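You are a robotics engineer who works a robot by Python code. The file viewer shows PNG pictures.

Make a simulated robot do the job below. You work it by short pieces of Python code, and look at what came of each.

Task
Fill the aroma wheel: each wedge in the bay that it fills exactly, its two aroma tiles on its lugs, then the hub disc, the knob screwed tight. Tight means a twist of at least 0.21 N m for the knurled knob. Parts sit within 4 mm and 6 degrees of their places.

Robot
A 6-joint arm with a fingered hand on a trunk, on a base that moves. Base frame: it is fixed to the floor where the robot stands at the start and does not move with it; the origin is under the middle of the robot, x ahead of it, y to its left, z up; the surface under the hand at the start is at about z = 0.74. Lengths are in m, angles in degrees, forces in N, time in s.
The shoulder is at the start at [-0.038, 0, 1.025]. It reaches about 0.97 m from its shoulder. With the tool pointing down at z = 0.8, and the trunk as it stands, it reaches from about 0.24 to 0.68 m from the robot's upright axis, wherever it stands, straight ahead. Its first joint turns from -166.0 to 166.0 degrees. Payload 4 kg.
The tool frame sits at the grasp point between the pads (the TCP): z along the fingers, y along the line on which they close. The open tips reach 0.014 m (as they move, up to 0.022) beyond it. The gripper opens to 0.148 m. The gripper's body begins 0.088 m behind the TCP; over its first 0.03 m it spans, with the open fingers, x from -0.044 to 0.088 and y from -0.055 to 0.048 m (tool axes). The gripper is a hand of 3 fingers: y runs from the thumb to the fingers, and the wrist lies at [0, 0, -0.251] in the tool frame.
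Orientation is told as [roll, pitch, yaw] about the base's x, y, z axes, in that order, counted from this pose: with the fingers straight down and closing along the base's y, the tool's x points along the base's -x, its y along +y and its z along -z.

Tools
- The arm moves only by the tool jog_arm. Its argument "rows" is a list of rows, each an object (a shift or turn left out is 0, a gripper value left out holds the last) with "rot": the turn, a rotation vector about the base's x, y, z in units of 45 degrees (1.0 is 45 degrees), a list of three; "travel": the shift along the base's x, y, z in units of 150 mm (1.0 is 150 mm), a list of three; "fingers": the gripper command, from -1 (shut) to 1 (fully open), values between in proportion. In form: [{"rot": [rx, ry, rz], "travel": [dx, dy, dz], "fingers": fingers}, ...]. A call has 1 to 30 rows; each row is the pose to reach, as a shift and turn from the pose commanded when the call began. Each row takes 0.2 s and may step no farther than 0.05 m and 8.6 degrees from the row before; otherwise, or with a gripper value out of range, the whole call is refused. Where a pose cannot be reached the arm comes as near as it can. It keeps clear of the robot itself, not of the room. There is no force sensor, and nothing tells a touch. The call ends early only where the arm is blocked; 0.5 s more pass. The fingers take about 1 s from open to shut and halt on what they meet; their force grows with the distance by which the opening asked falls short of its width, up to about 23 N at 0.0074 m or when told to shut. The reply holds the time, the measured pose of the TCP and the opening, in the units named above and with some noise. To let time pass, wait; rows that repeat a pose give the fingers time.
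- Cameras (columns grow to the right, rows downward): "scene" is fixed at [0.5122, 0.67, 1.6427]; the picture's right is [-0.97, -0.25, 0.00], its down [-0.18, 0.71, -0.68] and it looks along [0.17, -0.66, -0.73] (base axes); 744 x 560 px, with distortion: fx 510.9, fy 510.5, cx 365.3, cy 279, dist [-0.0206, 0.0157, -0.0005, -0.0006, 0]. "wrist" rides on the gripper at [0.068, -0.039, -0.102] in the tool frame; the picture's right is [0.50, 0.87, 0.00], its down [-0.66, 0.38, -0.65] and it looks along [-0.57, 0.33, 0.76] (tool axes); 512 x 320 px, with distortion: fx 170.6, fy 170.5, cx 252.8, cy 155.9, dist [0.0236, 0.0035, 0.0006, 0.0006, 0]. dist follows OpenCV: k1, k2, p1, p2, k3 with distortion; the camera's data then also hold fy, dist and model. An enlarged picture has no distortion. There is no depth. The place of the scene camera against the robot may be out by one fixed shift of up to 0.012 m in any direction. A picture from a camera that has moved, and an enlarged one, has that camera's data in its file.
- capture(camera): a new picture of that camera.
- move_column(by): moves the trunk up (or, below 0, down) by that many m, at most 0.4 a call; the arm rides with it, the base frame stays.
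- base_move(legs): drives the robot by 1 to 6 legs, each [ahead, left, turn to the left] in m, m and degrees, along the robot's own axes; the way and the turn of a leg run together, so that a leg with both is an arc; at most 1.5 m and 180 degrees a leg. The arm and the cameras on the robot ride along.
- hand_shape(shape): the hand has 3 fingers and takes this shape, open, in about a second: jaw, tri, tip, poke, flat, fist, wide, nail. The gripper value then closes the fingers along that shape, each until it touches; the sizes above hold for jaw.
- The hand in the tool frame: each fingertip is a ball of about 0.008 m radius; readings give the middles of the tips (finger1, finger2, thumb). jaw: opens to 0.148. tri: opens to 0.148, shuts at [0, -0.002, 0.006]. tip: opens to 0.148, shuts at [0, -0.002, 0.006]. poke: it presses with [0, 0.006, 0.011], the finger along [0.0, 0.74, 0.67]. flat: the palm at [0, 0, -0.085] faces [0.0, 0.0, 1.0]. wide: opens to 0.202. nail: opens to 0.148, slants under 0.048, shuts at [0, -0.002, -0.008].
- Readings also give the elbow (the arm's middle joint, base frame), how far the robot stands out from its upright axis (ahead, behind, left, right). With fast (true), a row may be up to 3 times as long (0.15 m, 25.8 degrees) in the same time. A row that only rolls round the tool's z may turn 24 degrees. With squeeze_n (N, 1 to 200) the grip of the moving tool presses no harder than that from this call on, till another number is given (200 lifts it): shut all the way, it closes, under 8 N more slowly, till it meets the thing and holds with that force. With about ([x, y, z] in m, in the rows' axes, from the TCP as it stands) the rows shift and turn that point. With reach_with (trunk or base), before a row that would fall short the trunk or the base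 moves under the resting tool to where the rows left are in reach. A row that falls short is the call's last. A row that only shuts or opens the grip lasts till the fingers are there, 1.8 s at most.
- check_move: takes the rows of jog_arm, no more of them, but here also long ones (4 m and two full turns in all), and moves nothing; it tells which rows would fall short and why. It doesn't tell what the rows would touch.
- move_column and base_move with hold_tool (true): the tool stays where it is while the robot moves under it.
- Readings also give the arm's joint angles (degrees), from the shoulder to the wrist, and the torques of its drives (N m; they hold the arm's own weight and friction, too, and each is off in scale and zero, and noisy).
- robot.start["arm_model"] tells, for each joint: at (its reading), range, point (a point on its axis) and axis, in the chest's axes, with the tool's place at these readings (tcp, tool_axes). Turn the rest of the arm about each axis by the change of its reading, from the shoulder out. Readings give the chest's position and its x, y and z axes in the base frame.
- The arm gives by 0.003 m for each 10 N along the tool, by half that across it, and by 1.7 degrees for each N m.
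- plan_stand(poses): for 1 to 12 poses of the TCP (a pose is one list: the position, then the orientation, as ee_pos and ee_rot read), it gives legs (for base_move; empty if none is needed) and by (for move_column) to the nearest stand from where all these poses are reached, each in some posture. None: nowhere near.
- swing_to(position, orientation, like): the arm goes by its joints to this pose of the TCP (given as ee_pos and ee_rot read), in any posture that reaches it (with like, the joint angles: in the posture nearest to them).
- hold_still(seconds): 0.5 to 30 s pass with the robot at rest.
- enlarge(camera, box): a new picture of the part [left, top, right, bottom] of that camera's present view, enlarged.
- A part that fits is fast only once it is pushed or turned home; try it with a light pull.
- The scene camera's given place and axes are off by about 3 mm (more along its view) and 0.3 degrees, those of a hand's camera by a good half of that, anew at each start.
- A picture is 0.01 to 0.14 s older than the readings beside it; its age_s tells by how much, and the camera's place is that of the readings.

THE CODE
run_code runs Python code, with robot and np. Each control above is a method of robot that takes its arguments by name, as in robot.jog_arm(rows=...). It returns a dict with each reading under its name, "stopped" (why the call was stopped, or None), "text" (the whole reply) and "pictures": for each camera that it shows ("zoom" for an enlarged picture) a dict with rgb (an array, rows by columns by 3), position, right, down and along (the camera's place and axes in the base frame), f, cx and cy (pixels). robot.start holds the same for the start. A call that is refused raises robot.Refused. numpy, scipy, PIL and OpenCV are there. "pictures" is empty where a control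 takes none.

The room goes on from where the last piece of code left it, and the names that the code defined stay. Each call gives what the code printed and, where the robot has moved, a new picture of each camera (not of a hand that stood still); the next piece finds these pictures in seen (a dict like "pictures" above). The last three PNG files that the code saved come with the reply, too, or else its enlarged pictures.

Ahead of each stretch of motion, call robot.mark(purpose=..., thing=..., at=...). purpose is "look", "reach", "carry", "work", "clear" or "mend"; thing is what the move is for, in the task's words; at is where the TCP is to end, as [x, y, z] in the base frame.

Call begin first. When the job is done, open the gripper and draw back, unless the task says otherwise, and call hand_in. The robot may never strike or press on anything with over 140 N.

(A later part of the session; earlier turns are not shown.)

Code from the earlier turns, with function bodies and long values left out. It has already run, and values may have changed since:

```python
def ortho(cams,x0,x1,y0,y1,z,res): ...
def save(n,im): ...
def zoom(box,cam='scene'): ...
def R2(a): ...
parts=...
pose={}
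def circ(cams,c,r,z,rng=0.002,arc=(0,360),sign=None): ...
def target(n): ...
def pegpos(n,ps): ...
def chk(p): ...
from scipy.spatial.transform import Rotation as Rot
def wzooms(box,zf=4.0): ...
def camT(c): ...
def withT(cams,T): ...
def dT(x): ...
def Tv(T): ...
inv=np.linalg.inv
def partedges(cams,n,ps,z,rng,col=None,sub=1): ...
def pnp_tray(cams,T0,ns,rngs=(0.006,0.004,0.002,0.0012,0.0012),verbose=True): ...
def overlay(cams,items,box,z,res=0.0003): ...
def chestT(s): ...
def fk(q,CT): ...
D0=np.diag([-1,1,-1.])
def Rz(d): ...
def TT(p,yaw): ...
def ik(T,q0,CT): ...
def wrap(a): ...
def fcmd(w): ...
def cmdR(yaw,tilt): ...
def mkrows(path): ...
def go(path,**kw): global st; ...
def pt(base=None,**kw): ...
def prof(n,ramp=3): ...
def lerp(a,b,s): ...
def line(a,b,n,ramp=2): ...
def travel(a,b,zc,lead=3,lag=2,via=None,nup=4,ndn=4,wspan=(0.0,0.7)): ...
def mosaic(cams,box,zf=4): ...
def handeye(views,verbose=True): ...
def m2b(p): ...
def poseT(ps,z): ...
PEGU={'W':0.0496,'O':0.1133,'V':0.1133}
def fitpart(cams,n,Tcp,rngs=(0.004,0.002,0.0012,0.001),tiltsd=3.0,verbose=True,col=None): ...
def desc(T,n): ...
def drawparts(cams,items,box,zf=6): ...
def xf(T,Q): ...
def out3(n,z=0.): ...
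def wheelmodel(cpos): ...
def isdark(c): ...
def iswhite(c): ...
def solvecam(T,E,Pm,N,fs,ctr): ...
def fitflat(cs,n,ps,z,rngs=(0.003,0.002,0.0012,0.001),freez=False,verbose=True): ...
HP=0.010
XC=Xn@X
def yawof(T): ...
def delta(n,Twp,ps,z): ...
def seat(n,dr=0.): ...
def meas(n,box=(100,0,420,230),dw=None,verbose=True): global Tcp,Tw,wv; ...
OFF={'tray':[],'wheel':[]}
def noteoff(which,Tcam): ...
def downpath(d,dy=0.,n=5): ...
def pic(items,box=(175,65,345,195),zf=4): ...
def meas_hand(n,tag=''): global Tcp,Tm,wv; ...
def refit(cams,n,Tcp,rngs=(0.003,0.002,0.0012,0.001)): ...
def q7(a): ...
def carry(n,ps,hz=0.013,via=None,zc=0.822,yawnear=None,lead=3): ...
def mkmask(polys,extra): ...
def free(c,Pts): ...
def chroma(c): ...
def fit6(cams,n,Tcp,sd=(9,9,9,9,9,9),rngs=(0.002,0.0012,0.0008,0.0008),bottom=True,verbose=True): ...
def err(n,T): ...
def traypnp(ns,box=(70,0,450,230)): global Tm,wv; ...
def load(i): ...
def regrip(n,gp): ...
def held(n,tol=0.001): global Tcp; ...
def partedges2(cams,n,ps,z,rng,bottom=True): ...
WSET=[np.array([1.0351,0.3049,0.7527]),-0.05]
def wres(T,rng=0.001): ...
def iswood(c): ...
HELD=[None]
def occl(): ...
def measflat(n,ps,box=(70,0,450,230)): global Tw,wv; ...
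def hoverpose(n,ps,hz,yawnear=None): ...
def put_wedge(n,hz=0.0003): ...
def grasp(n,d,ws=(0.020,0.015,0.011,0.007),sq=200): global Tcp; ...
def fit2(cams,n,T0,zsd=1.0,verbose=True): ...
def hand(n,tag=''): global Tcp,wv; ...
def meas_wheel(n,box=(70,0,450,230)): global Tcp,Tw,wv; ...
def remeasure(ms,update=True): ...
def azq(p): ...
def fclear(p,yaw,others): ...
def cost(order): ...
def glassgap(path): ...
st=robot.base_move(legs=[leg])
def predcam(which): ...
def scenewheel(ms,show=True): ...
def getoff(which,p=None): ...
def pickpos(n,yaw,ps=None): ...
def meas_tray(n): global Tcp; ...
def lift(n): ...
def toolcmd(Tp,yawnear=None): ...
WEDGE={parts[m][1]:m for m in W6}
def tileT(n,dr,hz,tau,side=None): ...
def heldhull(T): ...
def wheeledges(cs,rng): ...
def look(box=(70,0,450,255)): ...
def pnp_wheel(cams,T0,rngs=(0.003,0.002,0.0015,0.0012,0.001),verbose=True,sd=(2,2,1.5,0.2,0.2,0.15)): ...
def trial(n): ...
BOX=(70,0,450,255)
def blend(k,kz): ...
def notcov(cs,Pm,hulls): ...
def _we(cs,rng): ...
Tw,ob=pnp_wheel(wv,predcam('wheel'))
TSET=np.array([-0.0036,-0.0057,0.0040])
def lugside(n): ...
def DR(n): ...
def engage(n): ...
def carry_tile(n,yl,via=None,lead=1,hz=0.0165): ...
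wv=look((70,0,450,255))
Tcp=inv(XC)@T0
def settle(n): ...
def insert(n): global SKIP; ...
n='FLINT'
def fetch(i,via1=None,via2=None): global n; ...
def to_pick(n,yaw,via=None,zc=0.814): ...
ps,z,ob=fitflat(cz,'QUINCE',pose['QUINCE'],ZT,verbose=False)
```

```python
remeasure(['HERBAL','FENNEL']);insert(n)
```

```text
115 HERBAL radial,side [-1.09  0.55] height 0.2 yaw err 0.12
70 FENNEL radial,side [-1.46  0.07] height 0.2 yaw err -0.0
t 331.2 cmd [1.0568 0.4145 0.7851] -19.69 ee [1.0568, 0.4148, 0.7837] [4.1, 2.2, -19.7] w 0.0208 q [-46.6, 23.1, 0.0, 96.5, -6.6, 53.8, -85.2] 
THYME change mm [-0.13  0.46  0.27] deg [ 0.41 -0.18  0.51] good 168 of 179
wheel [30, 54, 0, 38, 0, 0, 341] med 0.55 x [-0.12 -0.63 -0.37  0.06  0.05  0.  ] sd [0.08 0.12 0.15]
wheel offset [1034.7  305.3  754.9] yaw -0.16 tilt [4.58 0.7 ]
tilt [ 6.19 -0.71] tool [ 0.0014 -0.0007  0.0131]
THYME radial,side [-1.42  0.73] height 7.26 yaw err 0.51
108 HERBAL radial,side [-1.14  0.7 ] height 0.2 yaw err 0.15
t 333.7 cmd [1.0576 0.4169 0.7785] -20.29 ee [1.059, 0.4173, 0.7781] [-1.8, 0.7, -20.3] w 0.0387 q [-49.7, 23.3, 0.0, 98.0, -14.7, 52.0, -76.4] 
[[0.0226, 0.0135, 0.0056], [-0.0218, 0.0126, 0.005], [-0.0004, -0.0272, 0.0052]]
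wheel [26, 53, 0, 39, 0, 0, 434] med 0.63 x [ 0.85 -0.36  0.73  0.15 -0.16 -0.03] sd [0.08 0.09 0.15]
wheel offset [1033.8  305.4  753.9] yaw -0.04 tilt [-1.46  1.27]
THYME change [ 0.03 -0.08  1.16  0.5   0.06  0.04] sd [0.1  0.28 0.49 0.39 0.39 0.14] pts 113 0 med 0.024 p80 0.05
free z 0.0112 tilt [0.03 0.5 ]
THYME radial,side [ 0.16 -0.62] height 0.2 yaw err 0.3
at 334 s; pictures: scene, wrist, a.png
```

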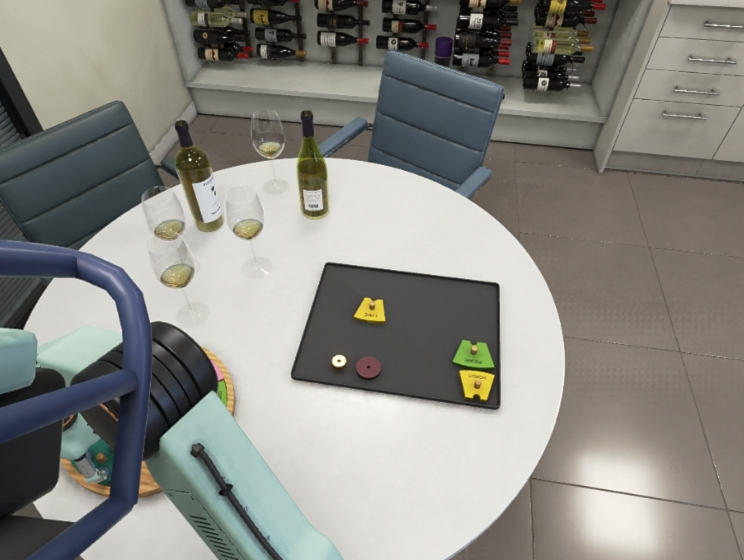

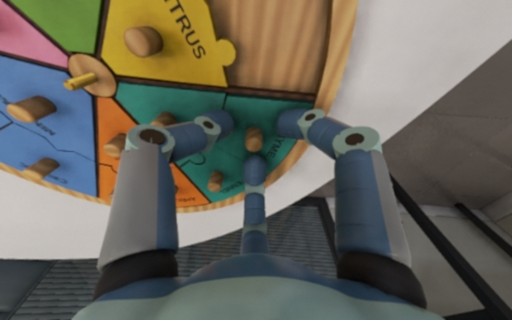

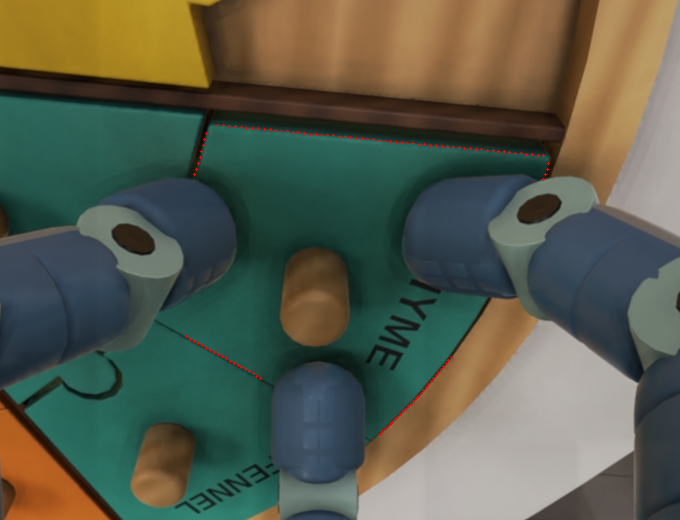

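```python
fetch(9);remeasure(['CITRUS'])
```

```text
rows 24 glass gap 0.216 q7 -111
t 338.9 cmd [0.4282 0.0893 0.7964] -85.15 ee [0.427, 0.0898, 0.7935] [0.2, 0.5, -84.8] w 0.0272 q [43.9, 20.7, 0.0, 97.9, 11.3, 52.9, -120.3] 
[[0.0186, 0.0108, 0.0057], [-0.0191, 0.0112, 0.0051], [0.0003, -0.0217, 0.0067]]
n 112 med 0.023
tray offset [-4. -5.  6.] yaw -0.47 tilt [ 0.38 -0.13]
LEMON moved [-0.01  0.02] 0.13 pts 109
to grasp [ -0.2   0.2 -26. ]
t 341.5 cmd [0.428  0.0894 0.7704] -85.15 ee [0.4261, 0.0898, 0.7692] [0.1, 0.4, -84.7] w 0.0226 q [43.5, 22.6, 0.0, 99.2, 11.7, 49.7, -120.7] 
[[0.0092, 0.0053, 0.0021], [-0.0103, 0.006, 0.0026], [-0.0002, -0.0127, 0.0024]]
LEMON change mm [ 0.07 -0.19  1.62] deg [1.55 0.09 0.78] good 163 of 170
shut tool (array([ 0.0009, -0.0007,  0.0132]), 'yaw', np.float64(179.57), 'tilt', array([1.38, 0.27]))
t 342.7 cmd [0.428  0.0894 0.7754] -85.15 ee [0.4273, 0.091, 0.7735] [0.1, 0.4, -84.7] w 0.0226 q [43.7, 22.1, 0.0, 99.2, 11.7, 50.2, -120.8] 
LEMON change mm [-0.1   0.03  0.08] deg [0.18 0.27 0.16] good 160 of 170
check tool (array([ 0.001 , -0.0007,  0.0131]), 'yaw', np.float64(179.4), 'tilt', array([1.57, 0.  ]))
rows 30 glass gap 0.213 q7 140
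t 349.2 cmd [0.9942 0.4168 0.7942] -251.63 ee [0.9933, 0.4181, 0.7925] [-1.5, -5.8, 108.5] w 0.0229 q [-43.7, 14.6, 0.0, 108.8, -4.8, 49.9, 143.0] 
LEMON change mm [-0.08  0.13  0.11] deg [-0.51  0.38  0.1 ] good 151 of 168
wheel [23, 48, 40, 12, 0, 0, 282] med 0.38 x [-0.89  1.65 -0.42 -0.19 -0.19  0.  ] sd [0.12 0.11 0.13]
wheel offset [1035.9  302.9  755. ] yaw -0.18 tilt [5.97 0.28]
tilt [5.29 1.16] tool [ 0.0011 -0.0005  0.013 ]
LEMON radial,side [8.24 1.22] height 16.16 yaw err 0.11
166 CITRUS radial,side [1.38 0.96] height 0.2 yaw err -0.48
at 349 s; pictures: scene, wrist, a.png
```

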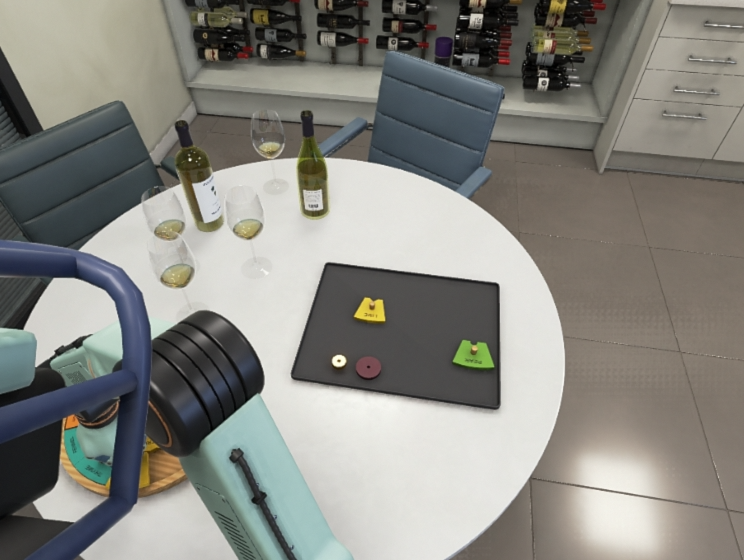

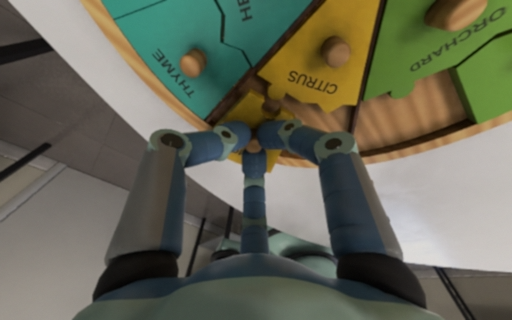

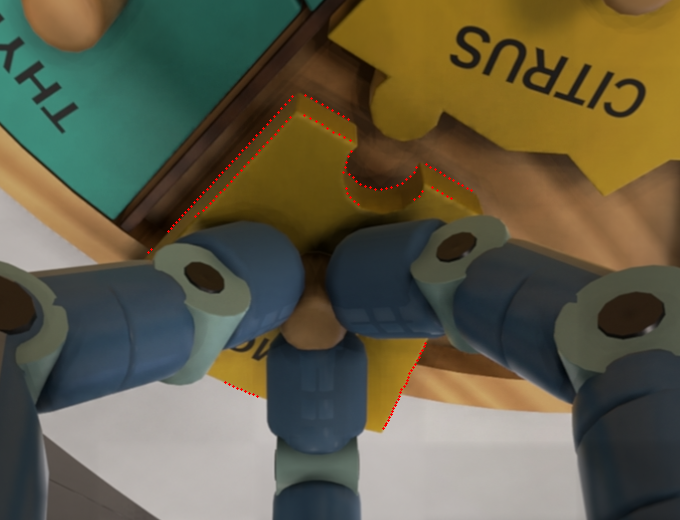

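```python
def DR(n): return (0.007 if parts[n][0]=='O' else 0.005)+(0.001 if n=='LEMON' else 0)
insert(n)
```

```text
t 351.2 cmd [0.9976 0.4097 0.7851] -251.71 ee [0.9964, 0.4096, 0.7835] [-1.0, -6.3, 108.5] w 0.0229 q [-42.7, 16.4, 0.0, 107.3, -4.4, 50.2, 141.7] 
LEMON change mm [ 1.42  0.45 -1.54] deg [ 4.05 -2.34 -0.93] good 90 of 162
wheel [25, 42, 11, 4, 0, 0, 224] med 0.34 x [-1.26  0.18 -0.46 -0.09 -0.21  0.18] sd [0.13 0.12 0.13]
wheel offset [1036.7  303.7  755.2] yaw -0.34 tilt [6.25 0.9 ]
tilt [6.44 6.35] tool [-0.0003 -0.      0.0145]
LEMON radial,side [1.53 1.86] height 5.52 yaw err -0.82
134 CITRUS radial,side [1.5 1. ] height 0.2 yaw err -0.61
Traceback (most recent call last):
  File "code119", line 2, in <module>
    insert(n)
    ~~~~~~^^^
  File "code111", line 10, in insert
    assert -2.2<e[0]<1.4 and abs(e[1])<1.8 and abs(wrap(yawof(T)-np.degrees(target(n)[2])))<2.5 and pm[2]-HP/2<0.0098,('not engaged',e,pm[2])
           ^^^^^^^^^^^^^^^^^^^^^^^^^^^^^^^^^^^^^^^^^^^^^^^^^^^^^^^^^^^^^^^^^^^^^^^^^^^^^^^^^^^^^^^^^^^^^^^^^^^^^^^^^^
AssertionError: ('not engaged', array([2.24163235, 2.19787566]), np.float64(0.0105793395495663))
at 351 s; pictures: scene, wrist, a.png
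```

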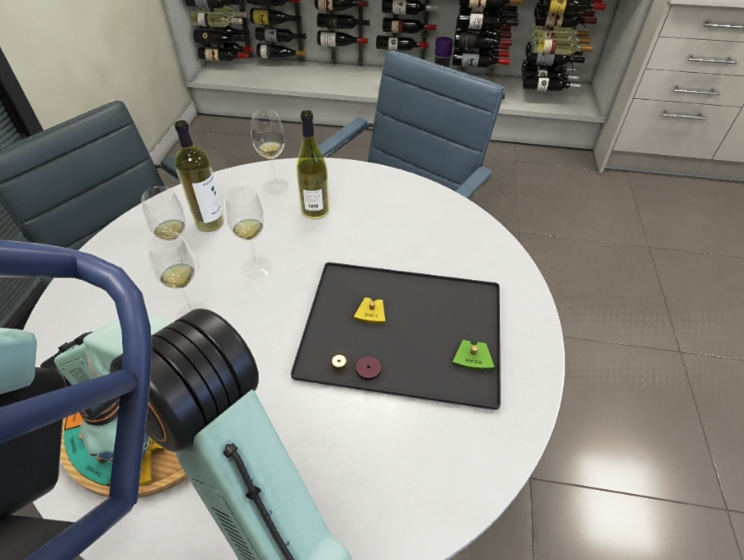

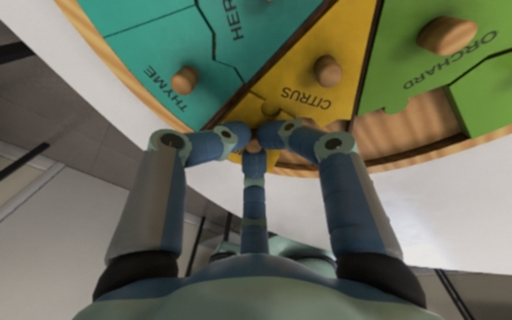

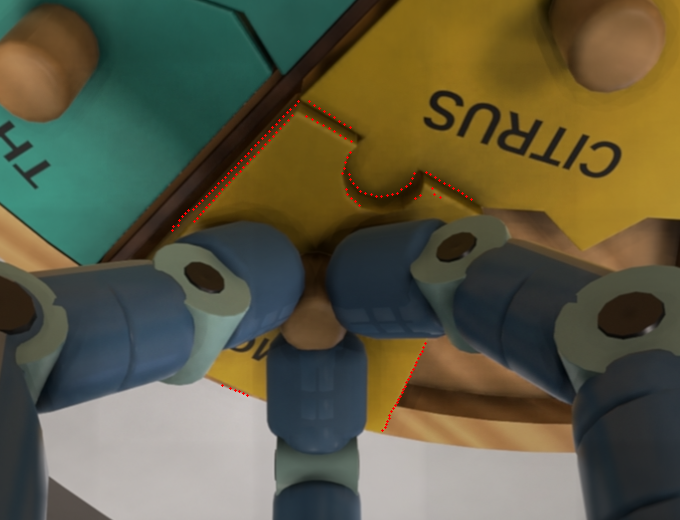

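```python
u=np.array([PEGU[parts[n][0]],0,0]);D=np.eye(4);D[:3,:3]=Rot.from_rotvec(np.radians([4.05,-2.34,-0.93])).as_matrix();D[:3,3]=u+np.array([1.42,0.45,-1.54])*1e-3-D[:3,:3]@u
Told=Tcp@inv(D);print(desc(XC@Told,n))
HELD[0]=n
T=fit6(wv,n,Told,sd=(9,9,.1,.3,.3,9),bottom=False,rngs=(0.001,0.0008,0.0006));Tcp=T;q=fit6.last;print(desc(XC@Tcp,n));err(n,Tw@Tcp);print(desc(Tw@Tcp,n))
T=Tw@Tcp;pm=xf(T,np.array([0.1133,0,-HP/2]));print((pm[:2]-pegpos(n,seat(n)))@R2(target(n)[2])*1000,pm[2]-HP/2)
SKIP=[];remeasure(['CITRUS'],False)
pic([xf(Tcp,q[0])]);print(WSET[0],OFF['wheel'][-1])
```

```text
(array([ 0.0011, -0.0005,  0.013 ]), 'yaw', np.float64(179.3), 'tilt', array([ 1.05, -0.37]))
LEMON change [-0.05  0.06  0.    0.02 -0.13  0.13] sd [0.08 0.05 0.1  0.25 0.18 0.14] pts 92 0 med 0.041 p80 0.09
(array([ 0.0012, -0.0005,  0.013 ]), 'yaw', np.float64(179.17), 'tilt', array([ 1.07, -0.24]))
LEMON radial,side [-0.09  1.46] height 6.9 yaw err 0.33
(array([-0.0385,  0.1065,  0.0169]), 'yaw', np.float64(109.46), 'tilt', array([5.68, 1.84]))
[0.43224004 1.4522506 ] 0.00692890042699624
134 CITRUS radial,side [1.5 1. ] height 0.2 yaw err -0.61
[1.03537504 0.30387982 0.75474086] (array([0.99758703, 0.40969716, 0.78512765]), np.float64(-251.70864540615568), array([1.03669006, 0.30368108, 0.75520467]), np.float64(-0.3380340916254454))
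at 351 s; pictures: a.png
```

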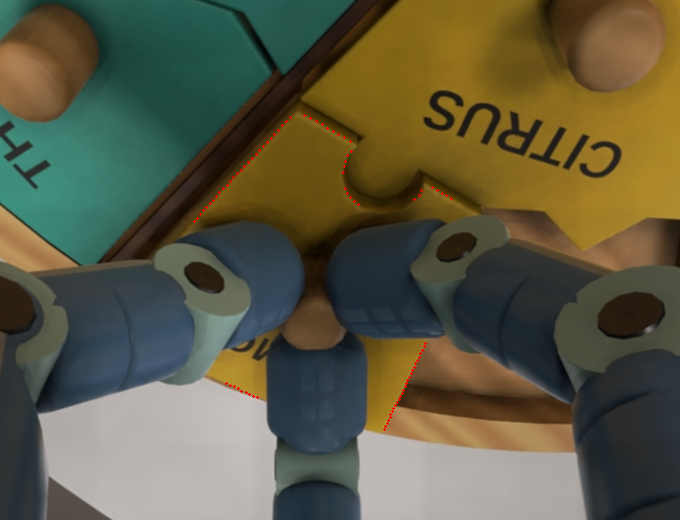

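```python
def settle(n,side=None,dr=0.0):
    a=pt();C=toolcmd(tileT(n,dr,0.0036,5,side));Dd=toolcmd(tileT(n,dr,0.0004,0,side))
    zt=xf(XC@Tcp,np.array([PEGU[parts[n][0]],0,0]))[2];up=float(np.clip(0.0135-zt,0,0.003))
    return [lerp(a,C,0.45),C,lerp(C,Dd,0.55),Dd,Dd,pt(Dd,w=0.038,p=Dd['p']+[0,0,up])]+([pt(Dd,w=0.038,p=Dd['p']+[0,0,up])] if up>0.0015 else [])
def finish(n,base,k=0.6,side=None,dr=0.0):
    global SKIP
    blend(k,0.4);go(settle(n,side,dr));print(st['fingertips']);SKIP=[n];z,tl=measflat(n,seat(n),BOX);SKIP=[]
    WSET[0]=0.7*base+0.3*WSET[0];assert z<0.0115 and abs(tl).max()<1.8,'not flat'
    assert st['grip_width']>0.035,'fingers not open'
finish(n,np.array([1.0351,0.3044,0.7546]),0.8,0.0,-0.0002);remeasure(['CITRUS'])
```

```text
t 353.4 cmd [0.9983 0.4114 0.7788] -251.78 ee [0.9972, 0.4107, 0.778] [-1.0, -0.2, 108.5] w 0.0383 q [-45.5, 15.1, 0.0, 111.1, -12.1, 44.6, 149.9] 
[[0.022, 0.0127, 0.0052], [-0.0217, 0.0128, 0.0049], [-0.0005, -0.0263, 0.0059]]
wheel [26, 48, 10, 1, 0, 0, 279] med 0.61 x [ 0.11  0.22  0.23 -0.09 -0.19  0.24] sd [0.14 0.12 0.13]
wheel offset [1036.4  303.5  754.7] yaw -0.32 tilt [ 0.47 -1.13]
LEMON change [ 0.24  0.16 -0.32 -0.05 -0.05 -0.06] sd [0.22 0.12 0.42 0.47 0.35 0.15] pts 96 0 med 0.017 p80 0.05
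free z 0.0097 tilt [ 0.07 -0.03]
LEMON radial,side [-0.01 -0.  ] height 0.2 yaw err -0.33
130 CITRUS radial,side [0.93 0.72] height 0.2 yaw err -0.77
at 353 s; pictures: scene, wrist, a.png
```

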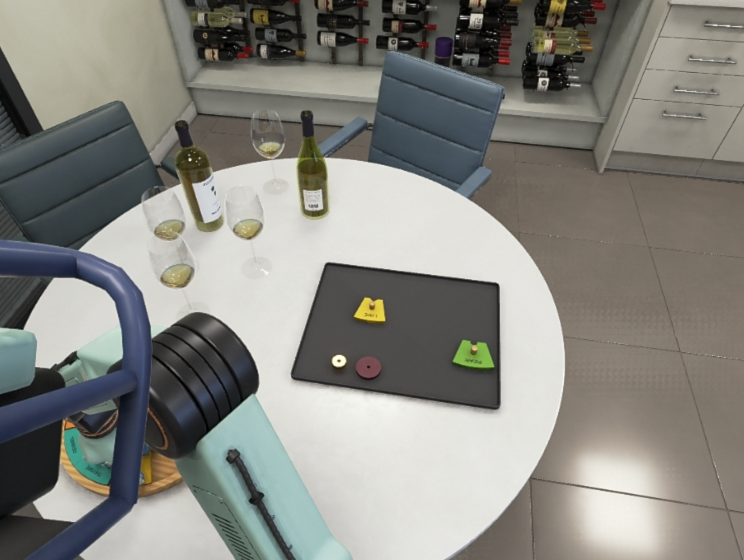

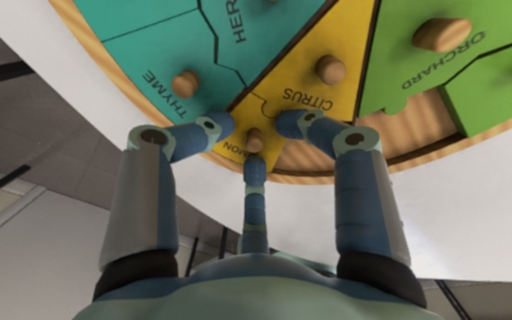

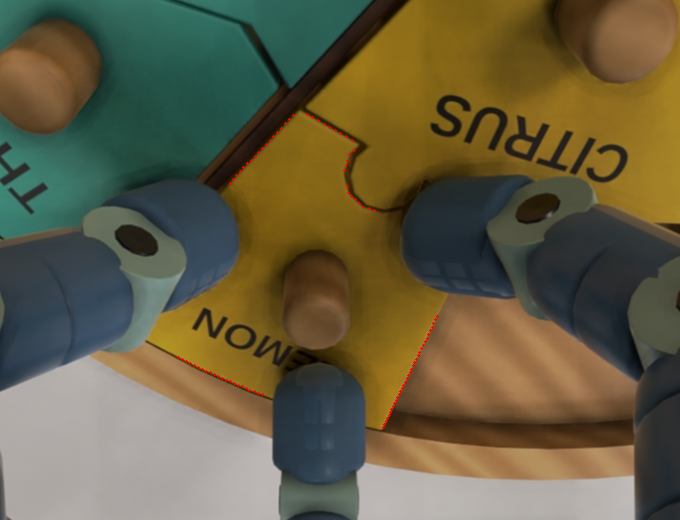

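```python
fetch(10);remeasure(['CITRUS','LEMON'])
```

```text
rows 21 glass gap 0.101 q7 125
t 357.8 cmd [ 0.6804 -0.0536  0.7964] -295.09 ee [0.6774, -0.0549, 0.7926] [0.1, 0.1, 65.4] w 0.0268 q [16.3, 37.7, 0.0, 61.0, 3.7, 69.0, 122.3] 
[[0.0187, 0.0108, 0.0054], [-0.0186, 0.0109, 0.0063], [0.0001, -0.0219, 0.0055]]
n 150 med 0.041
tray offset [-2.5 -7.1  5.4] yaw -0.6 tilt [0.06 0.31]
LIME moved [0.04 0.07] -0.14 pts 125
to grasp [  0.6  -0.5 -26. ]
t 360.2 cmd [ 0.681  -0.054   0.7704] -295.09 ee [0.6796, -0.054, 0.7687] [0.2, 0.0, 64.9] w 0.0215 q [16.0, 39.1, 0.0, 62.7, 3.7, 65.9, 123.0] 
[[0.0083, 0.0062, 0.0026], [-0.0088, 0.0056, 0.0018], [-0.0002, -0.0118, 0.0032]]
LIME change mm [-0.39  0.28  2.34] deg [ 3.07 -1.3  -0.52] good 121 of 140
shut tool (array([ 0.0015, -0.0004,  0.0125]), 'yaw', np.float64(151.29), 'tilt', array([ 3.01, -0.28]))
t 361.2 cmd [ 0.681  -0.054   0.7754] -295.09 ee [0.6807, -0.054, 0.7737] [0.2, 0.0, 64.9] w 0.0215 q [16.0, 38.7, 0.0, 62.6, 3.7, 66.4, 123.0] 
LIME change mm [-0.2   0.01  0.35] deg [ 0.04  0.25 -0.09] good 121 of 140
check tool (array([ 0.0017, -0.0005,  0.0121]), 'yaw', np.float64(151.37), 'tilt', array([ 2.92, -0.52]))
rows 21 glass gap 0.117 q7 133
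t 365.9 cmd [0.9479 0.3839 0.7934] -251.25 ee [0.9479, 0.3841, 0.7922] [0.2, -5.7, 108.8] w 0.021 q [-37.9, 11.3, 0.0, 113.1, -5.4, 49.6, 137.3] 
LIME change mm [ 0.12 -0.51 -0.52] deg [-1.1  -0.82  0.04] good 112 of 141
wheel [11, 30, 18, 0, 0, 0, 306] med 0.37 x [ 0.54  1.28 -0.63 -0.11  0.    0.2 ] sd [0.1  0.1  0.14]
wheel offset [1035.   302.9  755.3] yaw -0.28 tilt [5.36 1.85]
tilt [5.27 4.31] tool [ 0.0013 -0.0009  0.0127]
LIME radial,side [ 5.12 -1.91] height 15.34 yaw err 0.23
154 CITRUS radial,side [0.38 0.67] height 0.2 yaw err -0.6
122 LEMON radial,side [-0.19 -0.  ] height 0.2 yaw err -0.07
at 366 s; pictures: scene, wrist, a.png
```

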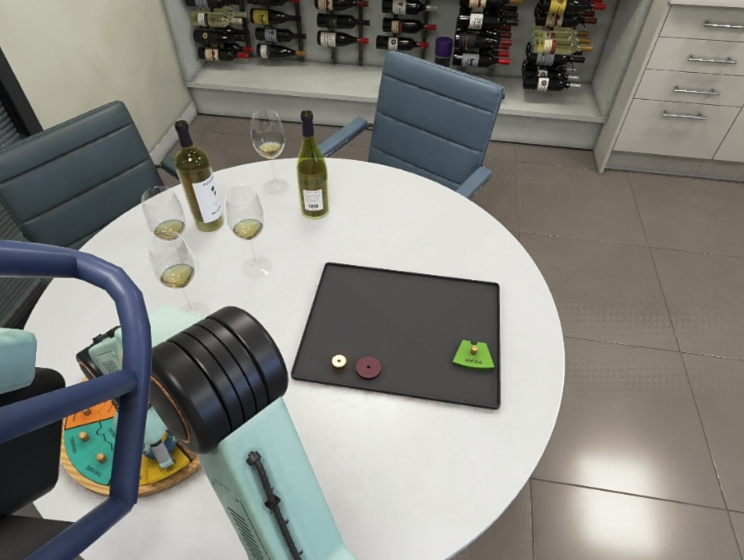

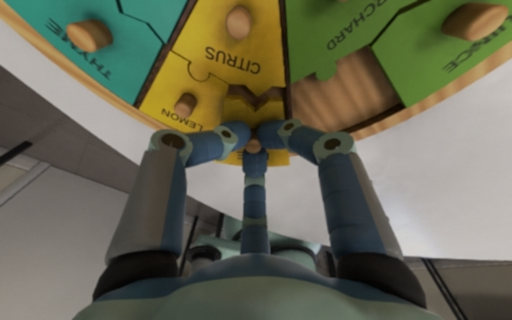

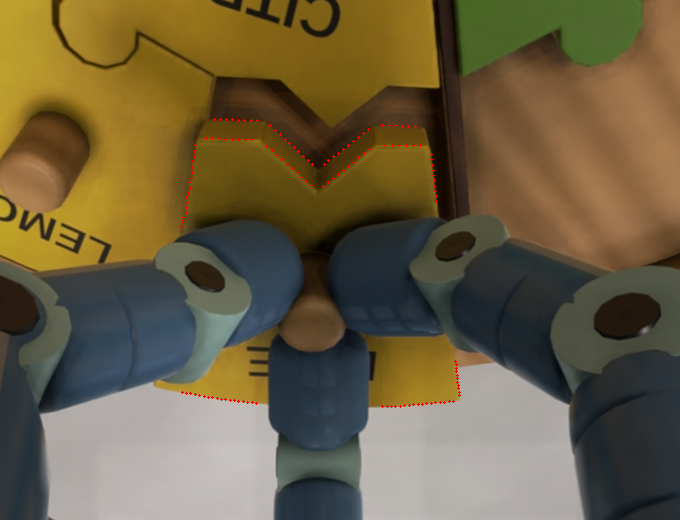

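```python
def meas_top(n,box):
    global wv,Tw,Tcp
    HELD[0]=n;wv=look(box);Tcp=fit6(wv,n,Tcp,sd=(9,9,.3,.7,.7,9),bottom=False,rngs=(0.0012,0.0008,0.0006));q=fit6.last
    assert (abs(q[1])<0.15).sum()>50,'part not found in the hand'
    Tw,_=pnp_wheel(wv,predcam('wheel'));noteoff('wheel',Tw)
    print('tilt',desc(Tw@Tcp,n)[4],'tool',desc(XC@Tcp,n)[0]);pic([xf(Tcp,q[0])]);err(n,Tw@Tcp)
def insert(n,k=0.4):
    global SKIP
    base=WSET[0].copy();blend(k,0.4)
    go(engage(n));w=WEDGE[parts[n][1]];SKIP=[w];meas_top(n,BOX);remeasure([w],False);SKIP=[]
    T=Tw@Tcp;pm=xf(T,np.array([0.1133,0,-HP/2]));e=(pm[:2]-pegpos(n,seat(n)))@R2(target(n)[2])*1000
    assert -2.2<e[0]<1.4 and abs(e[1])<1.8 and abs(wrap(yawof(T)-np.degrees(target(n)[2])))<2.5 and pm[2]-HP/2<0.0098,('not engaged',e,pm[2])
    finish(n,base)
insert(n,0.6)
```

```text
t 367.9 cmd [0.9511 0.3794 0.785 ] -251.2 ee [0.9516, 0.3791, 0.7829] [0.7, -4.3, 108.8] w 0.021 q [-38.1, 12.3, 0.0, 113.0, -7.4, 48.2, 139.0] 
LIME change [ 0.08  0.08  0.18 -0.48 -0.76 -0.27] sd [0.13 0.06 0.23 0.2  0.21 0.13] pts 108 0 med 0.064 p80 0.12
wheel [10, 30, 11, 0, 0, 0, 245] med 0.3 x [-0.33 -0.42  0.21 -0.24  0.01  0.1 ] sd [0.1  0.11 0.13]
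wheel offset [1035.5  303.8  754.7] yaw -0.15 tilt [3.87 1.98]
tilt [4.65 4.67] tool [ 0.0013 -0.0008  0.0125]
LIME radial,side [-0.59  0.63] height 7.77 yaw err -0.2
161 CITRUS radial,side [0.12 0.68] height 0.2 yaw err -0.37
t 369.6 cmd [0.9499 0.3811 0.7787] -250.82 ee [0.949, 0.3816, 0.7776] [-2.1, 1.7, 109.2] w 0.0277 q [-39.4, 9.5, 0.0, 119.2, -12.5, 38.9, 143.9] 
[[0.0131, 0.0065, 0.0035], [-0.0123, 0.0075, 0.0018], [0.0, -0.0172, 0.0025]]
wheel [15, 48, 12, 0, 0, 0, 317] med 0.33 x [-0.12  0.23 -0.61 -0.13 -0.09  0.14] sd [0.09 0.1  0.11]
wheel offset [1035.5  303.4  755.5] yaw -0.18 tilt [-0.9 -2.8]
LIME change [ 0.22 -0.44  0.04  0.06  0.14  0.28] sd [0.14 0.05 0.27 0.16 0.23 0.1 ] pts 117 0 med 0.039 p80 0.1
free z 0.01 tilt [-0.14 -0.06]
LIME radial,side [ 0.1  -0.48] height 0.2 yaw err 0.32
Traceback (most recent call last):
  File "code123", line 14, in <module>
    insert(n,0.6)
    ~~~~~~^^^^^^^
  File "code123", line 13, in insert
    finish(n,base)
    ~~~~~~^^^^^^^^
  File "code121", line 9, in finish
    assert st['grip_width']>0.035,'fingers not open'
           ^^^^^^^^^^^^^^^^^^^^^^
AssertionError: fingers not open
at 370 s; pictures: scene, wrist, a.png
```

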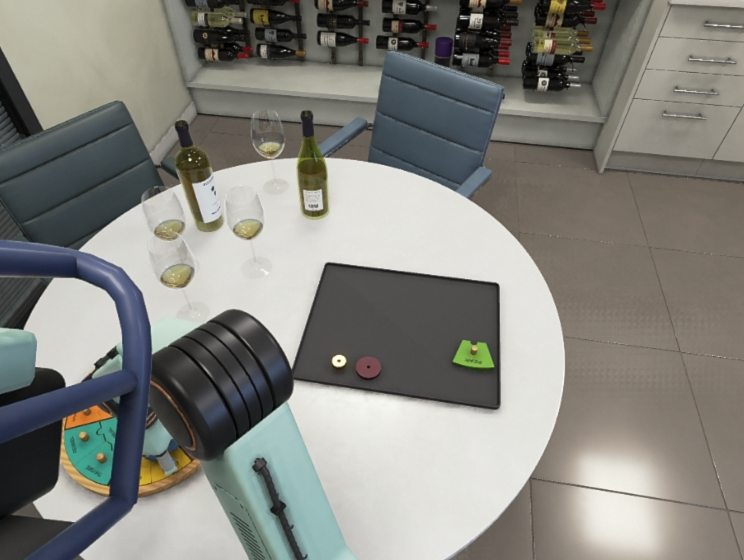

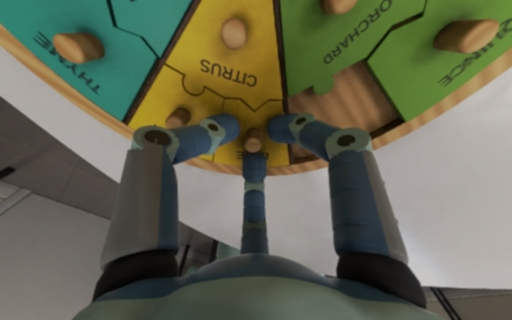

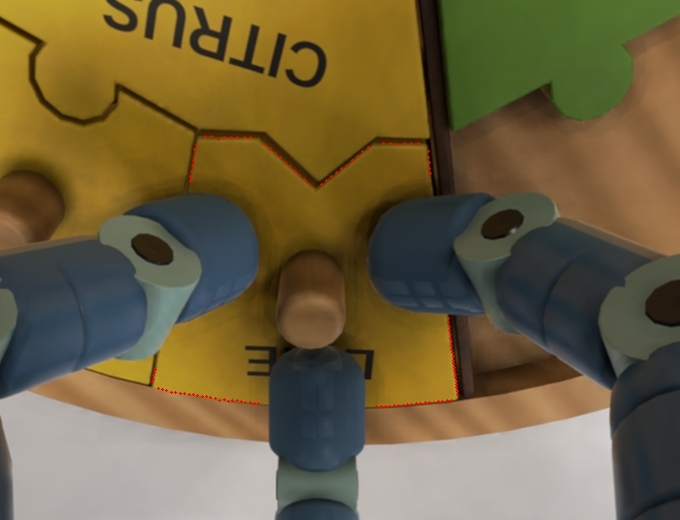

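```python
fetch(11);remeasure(['ORCHARD','QUINCE'])
```

```text
rows 22 glass gap 0.165 q7 103
t 374.5 cmd [0.4446 0.0112 0.7964] -295.19 ee [0.4433, 0.0112, 0.7952] [0.2, 0.4, 65.0] w 0.0285 q [39.8, 29.3, 0.0, 81.0, 9.3, 59.7, 96.3] 
[[0.0199, 0.0107, 0.0054], [-0.0194, 0.0112, 0.006], [-0.0007, -0.0214, 0.0064]]
n 74 med 0.028
tray offset [-4.6 -8.3  4. ] yaw -0.44 tilt [-0.23  0.51]
PEAR moved [-0.01  0.03] 0.05 pts 153
to grasp [ -0.3  -1.  -26. ]
t 376.8 cmd [0.4443 0.0103 0.7704] -295.19 ee [0.4441, 0.0112, 0.7671] [0.1, 0.4, 65.0] w 0.022 q [39.3, 31.3, 0.0, 82.1, 9.5, 56.5, 96.2] 
[[0.0085, 0.0048, 0.0022], [-0.0095, 0.0046, 0.0018], [0.0009, -0.0129, 0.0031]]
PEAR change mm [-0.45 -1.01  2.3 ] deg [ 2.05 -0.7  -0.76] good 169 of 177
shut tool (array([ 0.0009, -0.0016,  0.0125]), 'yaw', np.float64(151.16), 'tilt', array([1.76, 0.03]))
t 377.9 cmd [0.4443 0.0103 0.7754] -295.19 ee [0.4436, 0.0126, 0.7727] [0.1, 0.4, 65.0] w 0.022 q [39.4, 30.8, 0.0, 82.2, 9.5, 57.0, 96.2] 
PEAR change mm [-0.13  0.04  0.22] deg [0.08 0.21 0.03] good 165 of 176
check tool (array([ 0.001 , -0.0016,  0.0123]), 'yaw', np.float64(151.12), 'tilt', array([ 1.73, -0.19]))
rows 23 glass gap 0.158 q7 93
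t 382.9 cmd [0.9171 0.3258 0.7936] -219.92 ee [0.9181, 0.3256, 0.7937] [1.1, -5.1, 140.1] w 0.0209 q [-31.3, 11.5, 0.0, 110.9, -9.3, 52.0, 101.9] 
PEAR change mm [-0.29  0.09  0.14] deg [ 0.32  0.57 -0.12] good 125 of 165
wheel [1, 30, 0, 1, 0, 0, 355] med 0.41 x [ 0.97 -0.13  1.21 -0.12 -0.18  0.27] sd [0.11 0.13 0.14]
wheel offset [1034.5  304.1  753.5] yaw -0.3 tilt [2.44 4.76]
tilt [0.56 5.21] tool [ 0.0013 -0.0017  0.0121]
PEAR radial,side [ 5.21 -0.34] height 17.8 yaw err 0.14
143 ORCHARD radial,side [-0.47 -0.28] height 0.2 yaw err 0.15
109 QUINCE radial,side [ 0.41 -0.92] height 0.2 yaw err 1.2
at 383 s; pictures: scene, wrist, a.png
```

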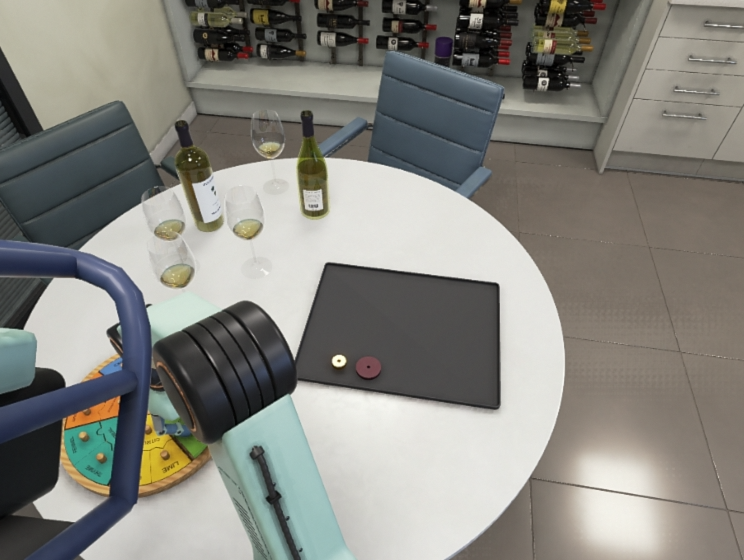

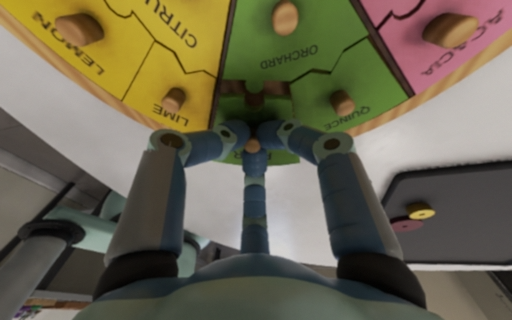

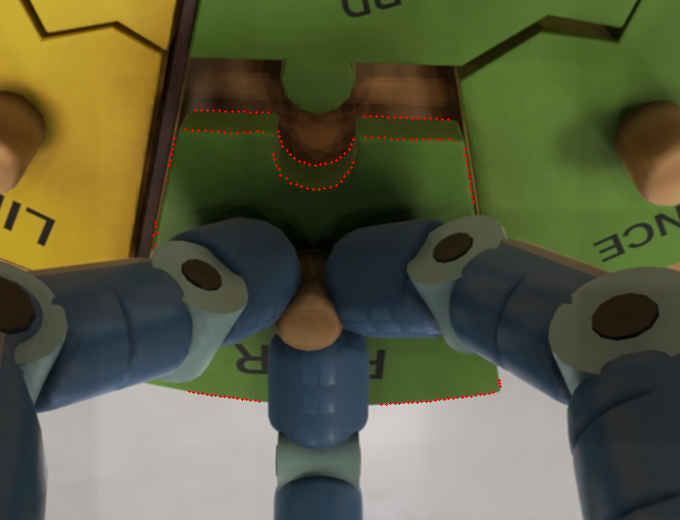

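```python
def finish(n,base,k=0.6,side=None,dr=0.0):
    global SKIP
    blend(k,0.4);go(settle(n,side,dr));print(st['fingertips']);SKIP=[n];z,tl=measflat(n,seat(n),BOX);SKIP=[]
    WSET[0]=0.7*base+0.3*WSET[0];assert z<0.0115 and abs(tl).max()<1.8,'not flat'
print(lugside(n),WSET[0])
insert(n,0.4);remeasure(['ORCHARD','QUINCE'])
```

```text
-0.000291844565304827 [1.03546045 0.30402439 0.75474794]
t 384.9 cmd [0.9235 0.3243 0.7839] -219.82 ee [0.9249, 0.3257, 0.7836] [1.3, -5.8, 139.9] w 0.0209 q [-31.6, 13.6, 0.0, 109.8, -9.5, 51.8, 102.5] 
PEAR change [-0.14  0.33  0.01  0.35 -0.94 -0.25] sd [0.13 0.07 0.22 0.22 0.2  0.15] pts 125 0 med 0.065 p80 0.17
wheel [1, 26, 0, 0, 0, 0, 290] med 0.4 x [ 0.04  0.7  -0.38 -0.14 -0.17  0.11] sd [0.11 0.15 0.14]
wheel offset [1035.1  303.3  754.6] yaw -0.13 tilt [2.85 5.26]
tilt [0.81 6.71] tool [ 0.0016 -0.0015  0.0121]
PEAR radial,side [-0.66 -0.46] height 6.99 yaw err -0.16
147 ORCHARD radial,side [-0.45 -0.03] height 0.2 yaw err 0.05
t 386.6 cmd [0.9213 0.3245 0.7782] -219.46 ee [0.9213, 0.3242, 0.7751] [-2.1, 0.1, 140.6] w 0.0289 q [-29.5, 10.5, 0.0, 115.7, -6.2, 42.3, 97.9] 
[[0.0127, 0.0049, 0.0032], [-0.0134, 0.0071, 0.002], [0.0007, -0.0182, 0.003]]
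wheel [2, 46, 0, 0, 0, 0, 370] med 0.46 x [ 0.37 -0.05 -0.79 -0.36 -0.13  0.17] sd [0.09 0.11 0.11]
wheel offset [1034.8  303.6  755.2] yaw -0.25 tilt [ 1.69 -1.57]
PEAR change [-0.25 -0.47  0.66  0.03 -0.31 -0.03] sd [0.14 0.06 0.26 0.14 0.22 0.13] pts 136 0 med 0.043 p80 0.09
free z 0.0107 tilt [0.03 0.31]
PEAR radial,side [ 0.31 -0.34] height 0.2 yaw err 0.06
152 ORCHARD radial,side [-0.41 -0.13] height 0.2 yaw err 0.08
123 QUINCE radial,side [ 0.48 -0.52] height 0.2 yaw err 0.71
at 387 s; pictures: scene, wrist, a.png
```

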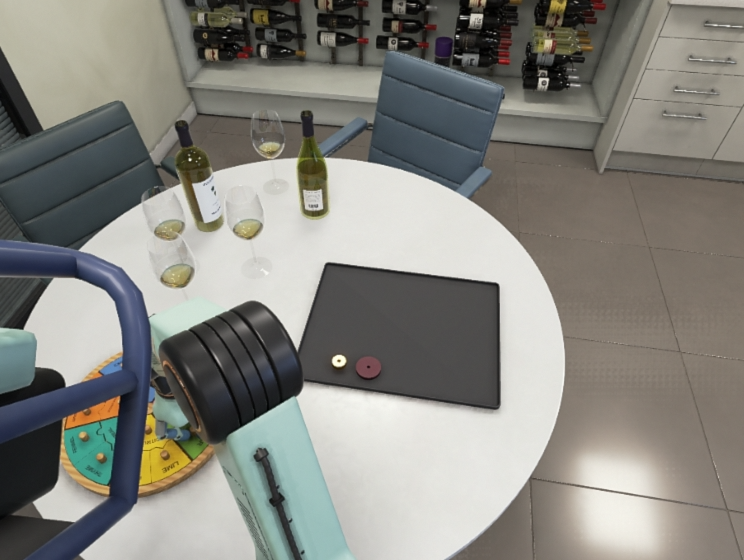

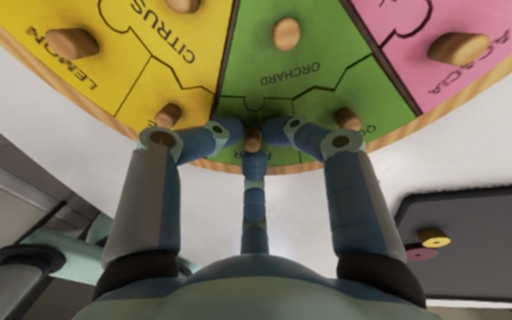

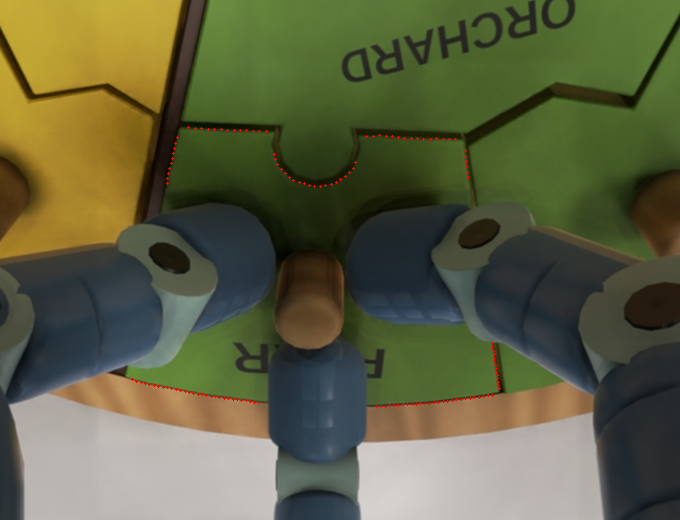

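```python
cz=[zoom([295,325,419,418])]
save('a.png',ortho(cz,0.58,0.78,0.02,0.18,0.746,0.00025))
```

```text
at 387 s; pictures: a.png
```

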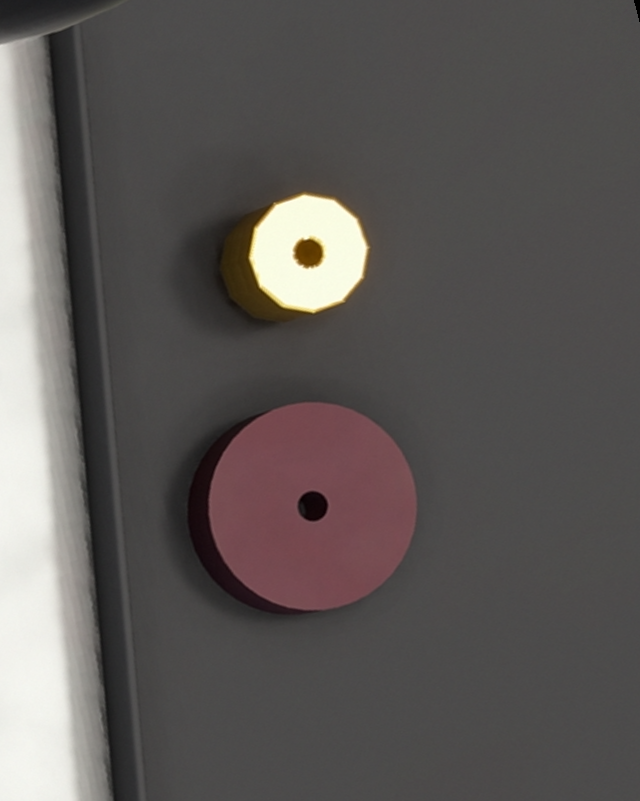

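```python
cd,rd,_=circ(cz,(0.6530,0.1046),0.02585,0.750);print('disc',cd,rd)
DISC=np.r_[cd,0.750]
yaw=-115.6
pg=np.r_[cd,0]+TSET-Rz(yaw)@D0@np.array([0.0007,-0.0003,0]);pg[2]=0.7597
b=pt(p=pg+[0,0,0.026],yaw=yaw,w=0.066,tilt=np.zeros(3));a=pt(w=0.044)
path=travel(a,b,0.814,lead=3,lag=2,nup=4,ndn=5)
print(len(path),glassgap(path),q7(b));print(np.array([np.r_[q['p'],q['yaw'],q['w']] for q in path]).round(3))
robot.mark(purpose='reach',thing='hub disc',at=pg.tolist());HELD[0]=None
go(path);print(st['fingertips'])
wv=look((130,20,400,230));save('a.png',mosaic(wv,[140,25,390,225],4)[0])
```

```text
disc [0.65291926 0.1044946 ] 0.025884816246614716
21 0.17891626093443758 -55.08786761999659
[[   0.921    0.325    0.783 -219.456    0.044]
 [   0.921    0.325    0.796 -219.456    0.044]
 [   0.921    0.325    0.809 -219.456    0.044]
 [   0.917    0.321    0.814 -217.883    0.044]
 [   0.906    0.312    0.814 -213.687    0.046]
 [   0.888    0.297    0.814 -206.868    0.048]
 [   0.868    0.28     0.814 -199.       0.05 ]
 [   0.847    0.263    0.814 -191.132    0.053]
 [   0.827    0.246    0.814 -183.264    0.055]
 [   0.806    0.228    0.814 -175.396    0.057]
 [   0.785    0.211    0.814 -167.528    0.06 ]
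 [   0.765    0.194    0.814 -159.66     0.062]
 [   0.744    0.177    0.814 -151.792    0.064]
 [   0.723    0.16     0.814 -143.924    0.066]
 [   0.703    0.143    0.814 -136.057    0.066]
 [   0.682    0.125    0.814 -128.189    0.066]
 [   0.664    0.111    0.811 -121.37     0.066]
 [   0.653    0.101    0.804 -117.174    0.066]
 [   0.649    0.098    0.795 -115.6      0.066]
 [   0.649    0.098    0.788 -115.6      0.066]
 [   0.649    0.098    0.786 -115.6      0.066]]
t 391.2 cmd [0.6493 0.098  0.7857] -115.6 ee [0.649, 0.098, 0.7829] [0.1, 0.2, -115.4] w 0.0648 q [17.2, 15.5, 0.0, 103.9, 5.5, 48.4, -60.1] 
[[0.0352, 0.0201, 0.0061], [-0.0349, 0.0202, 0.0062], [-0.0005, -0.041, 0.0057]]
at 391 s; pictures: scene, wrist, a.png
```

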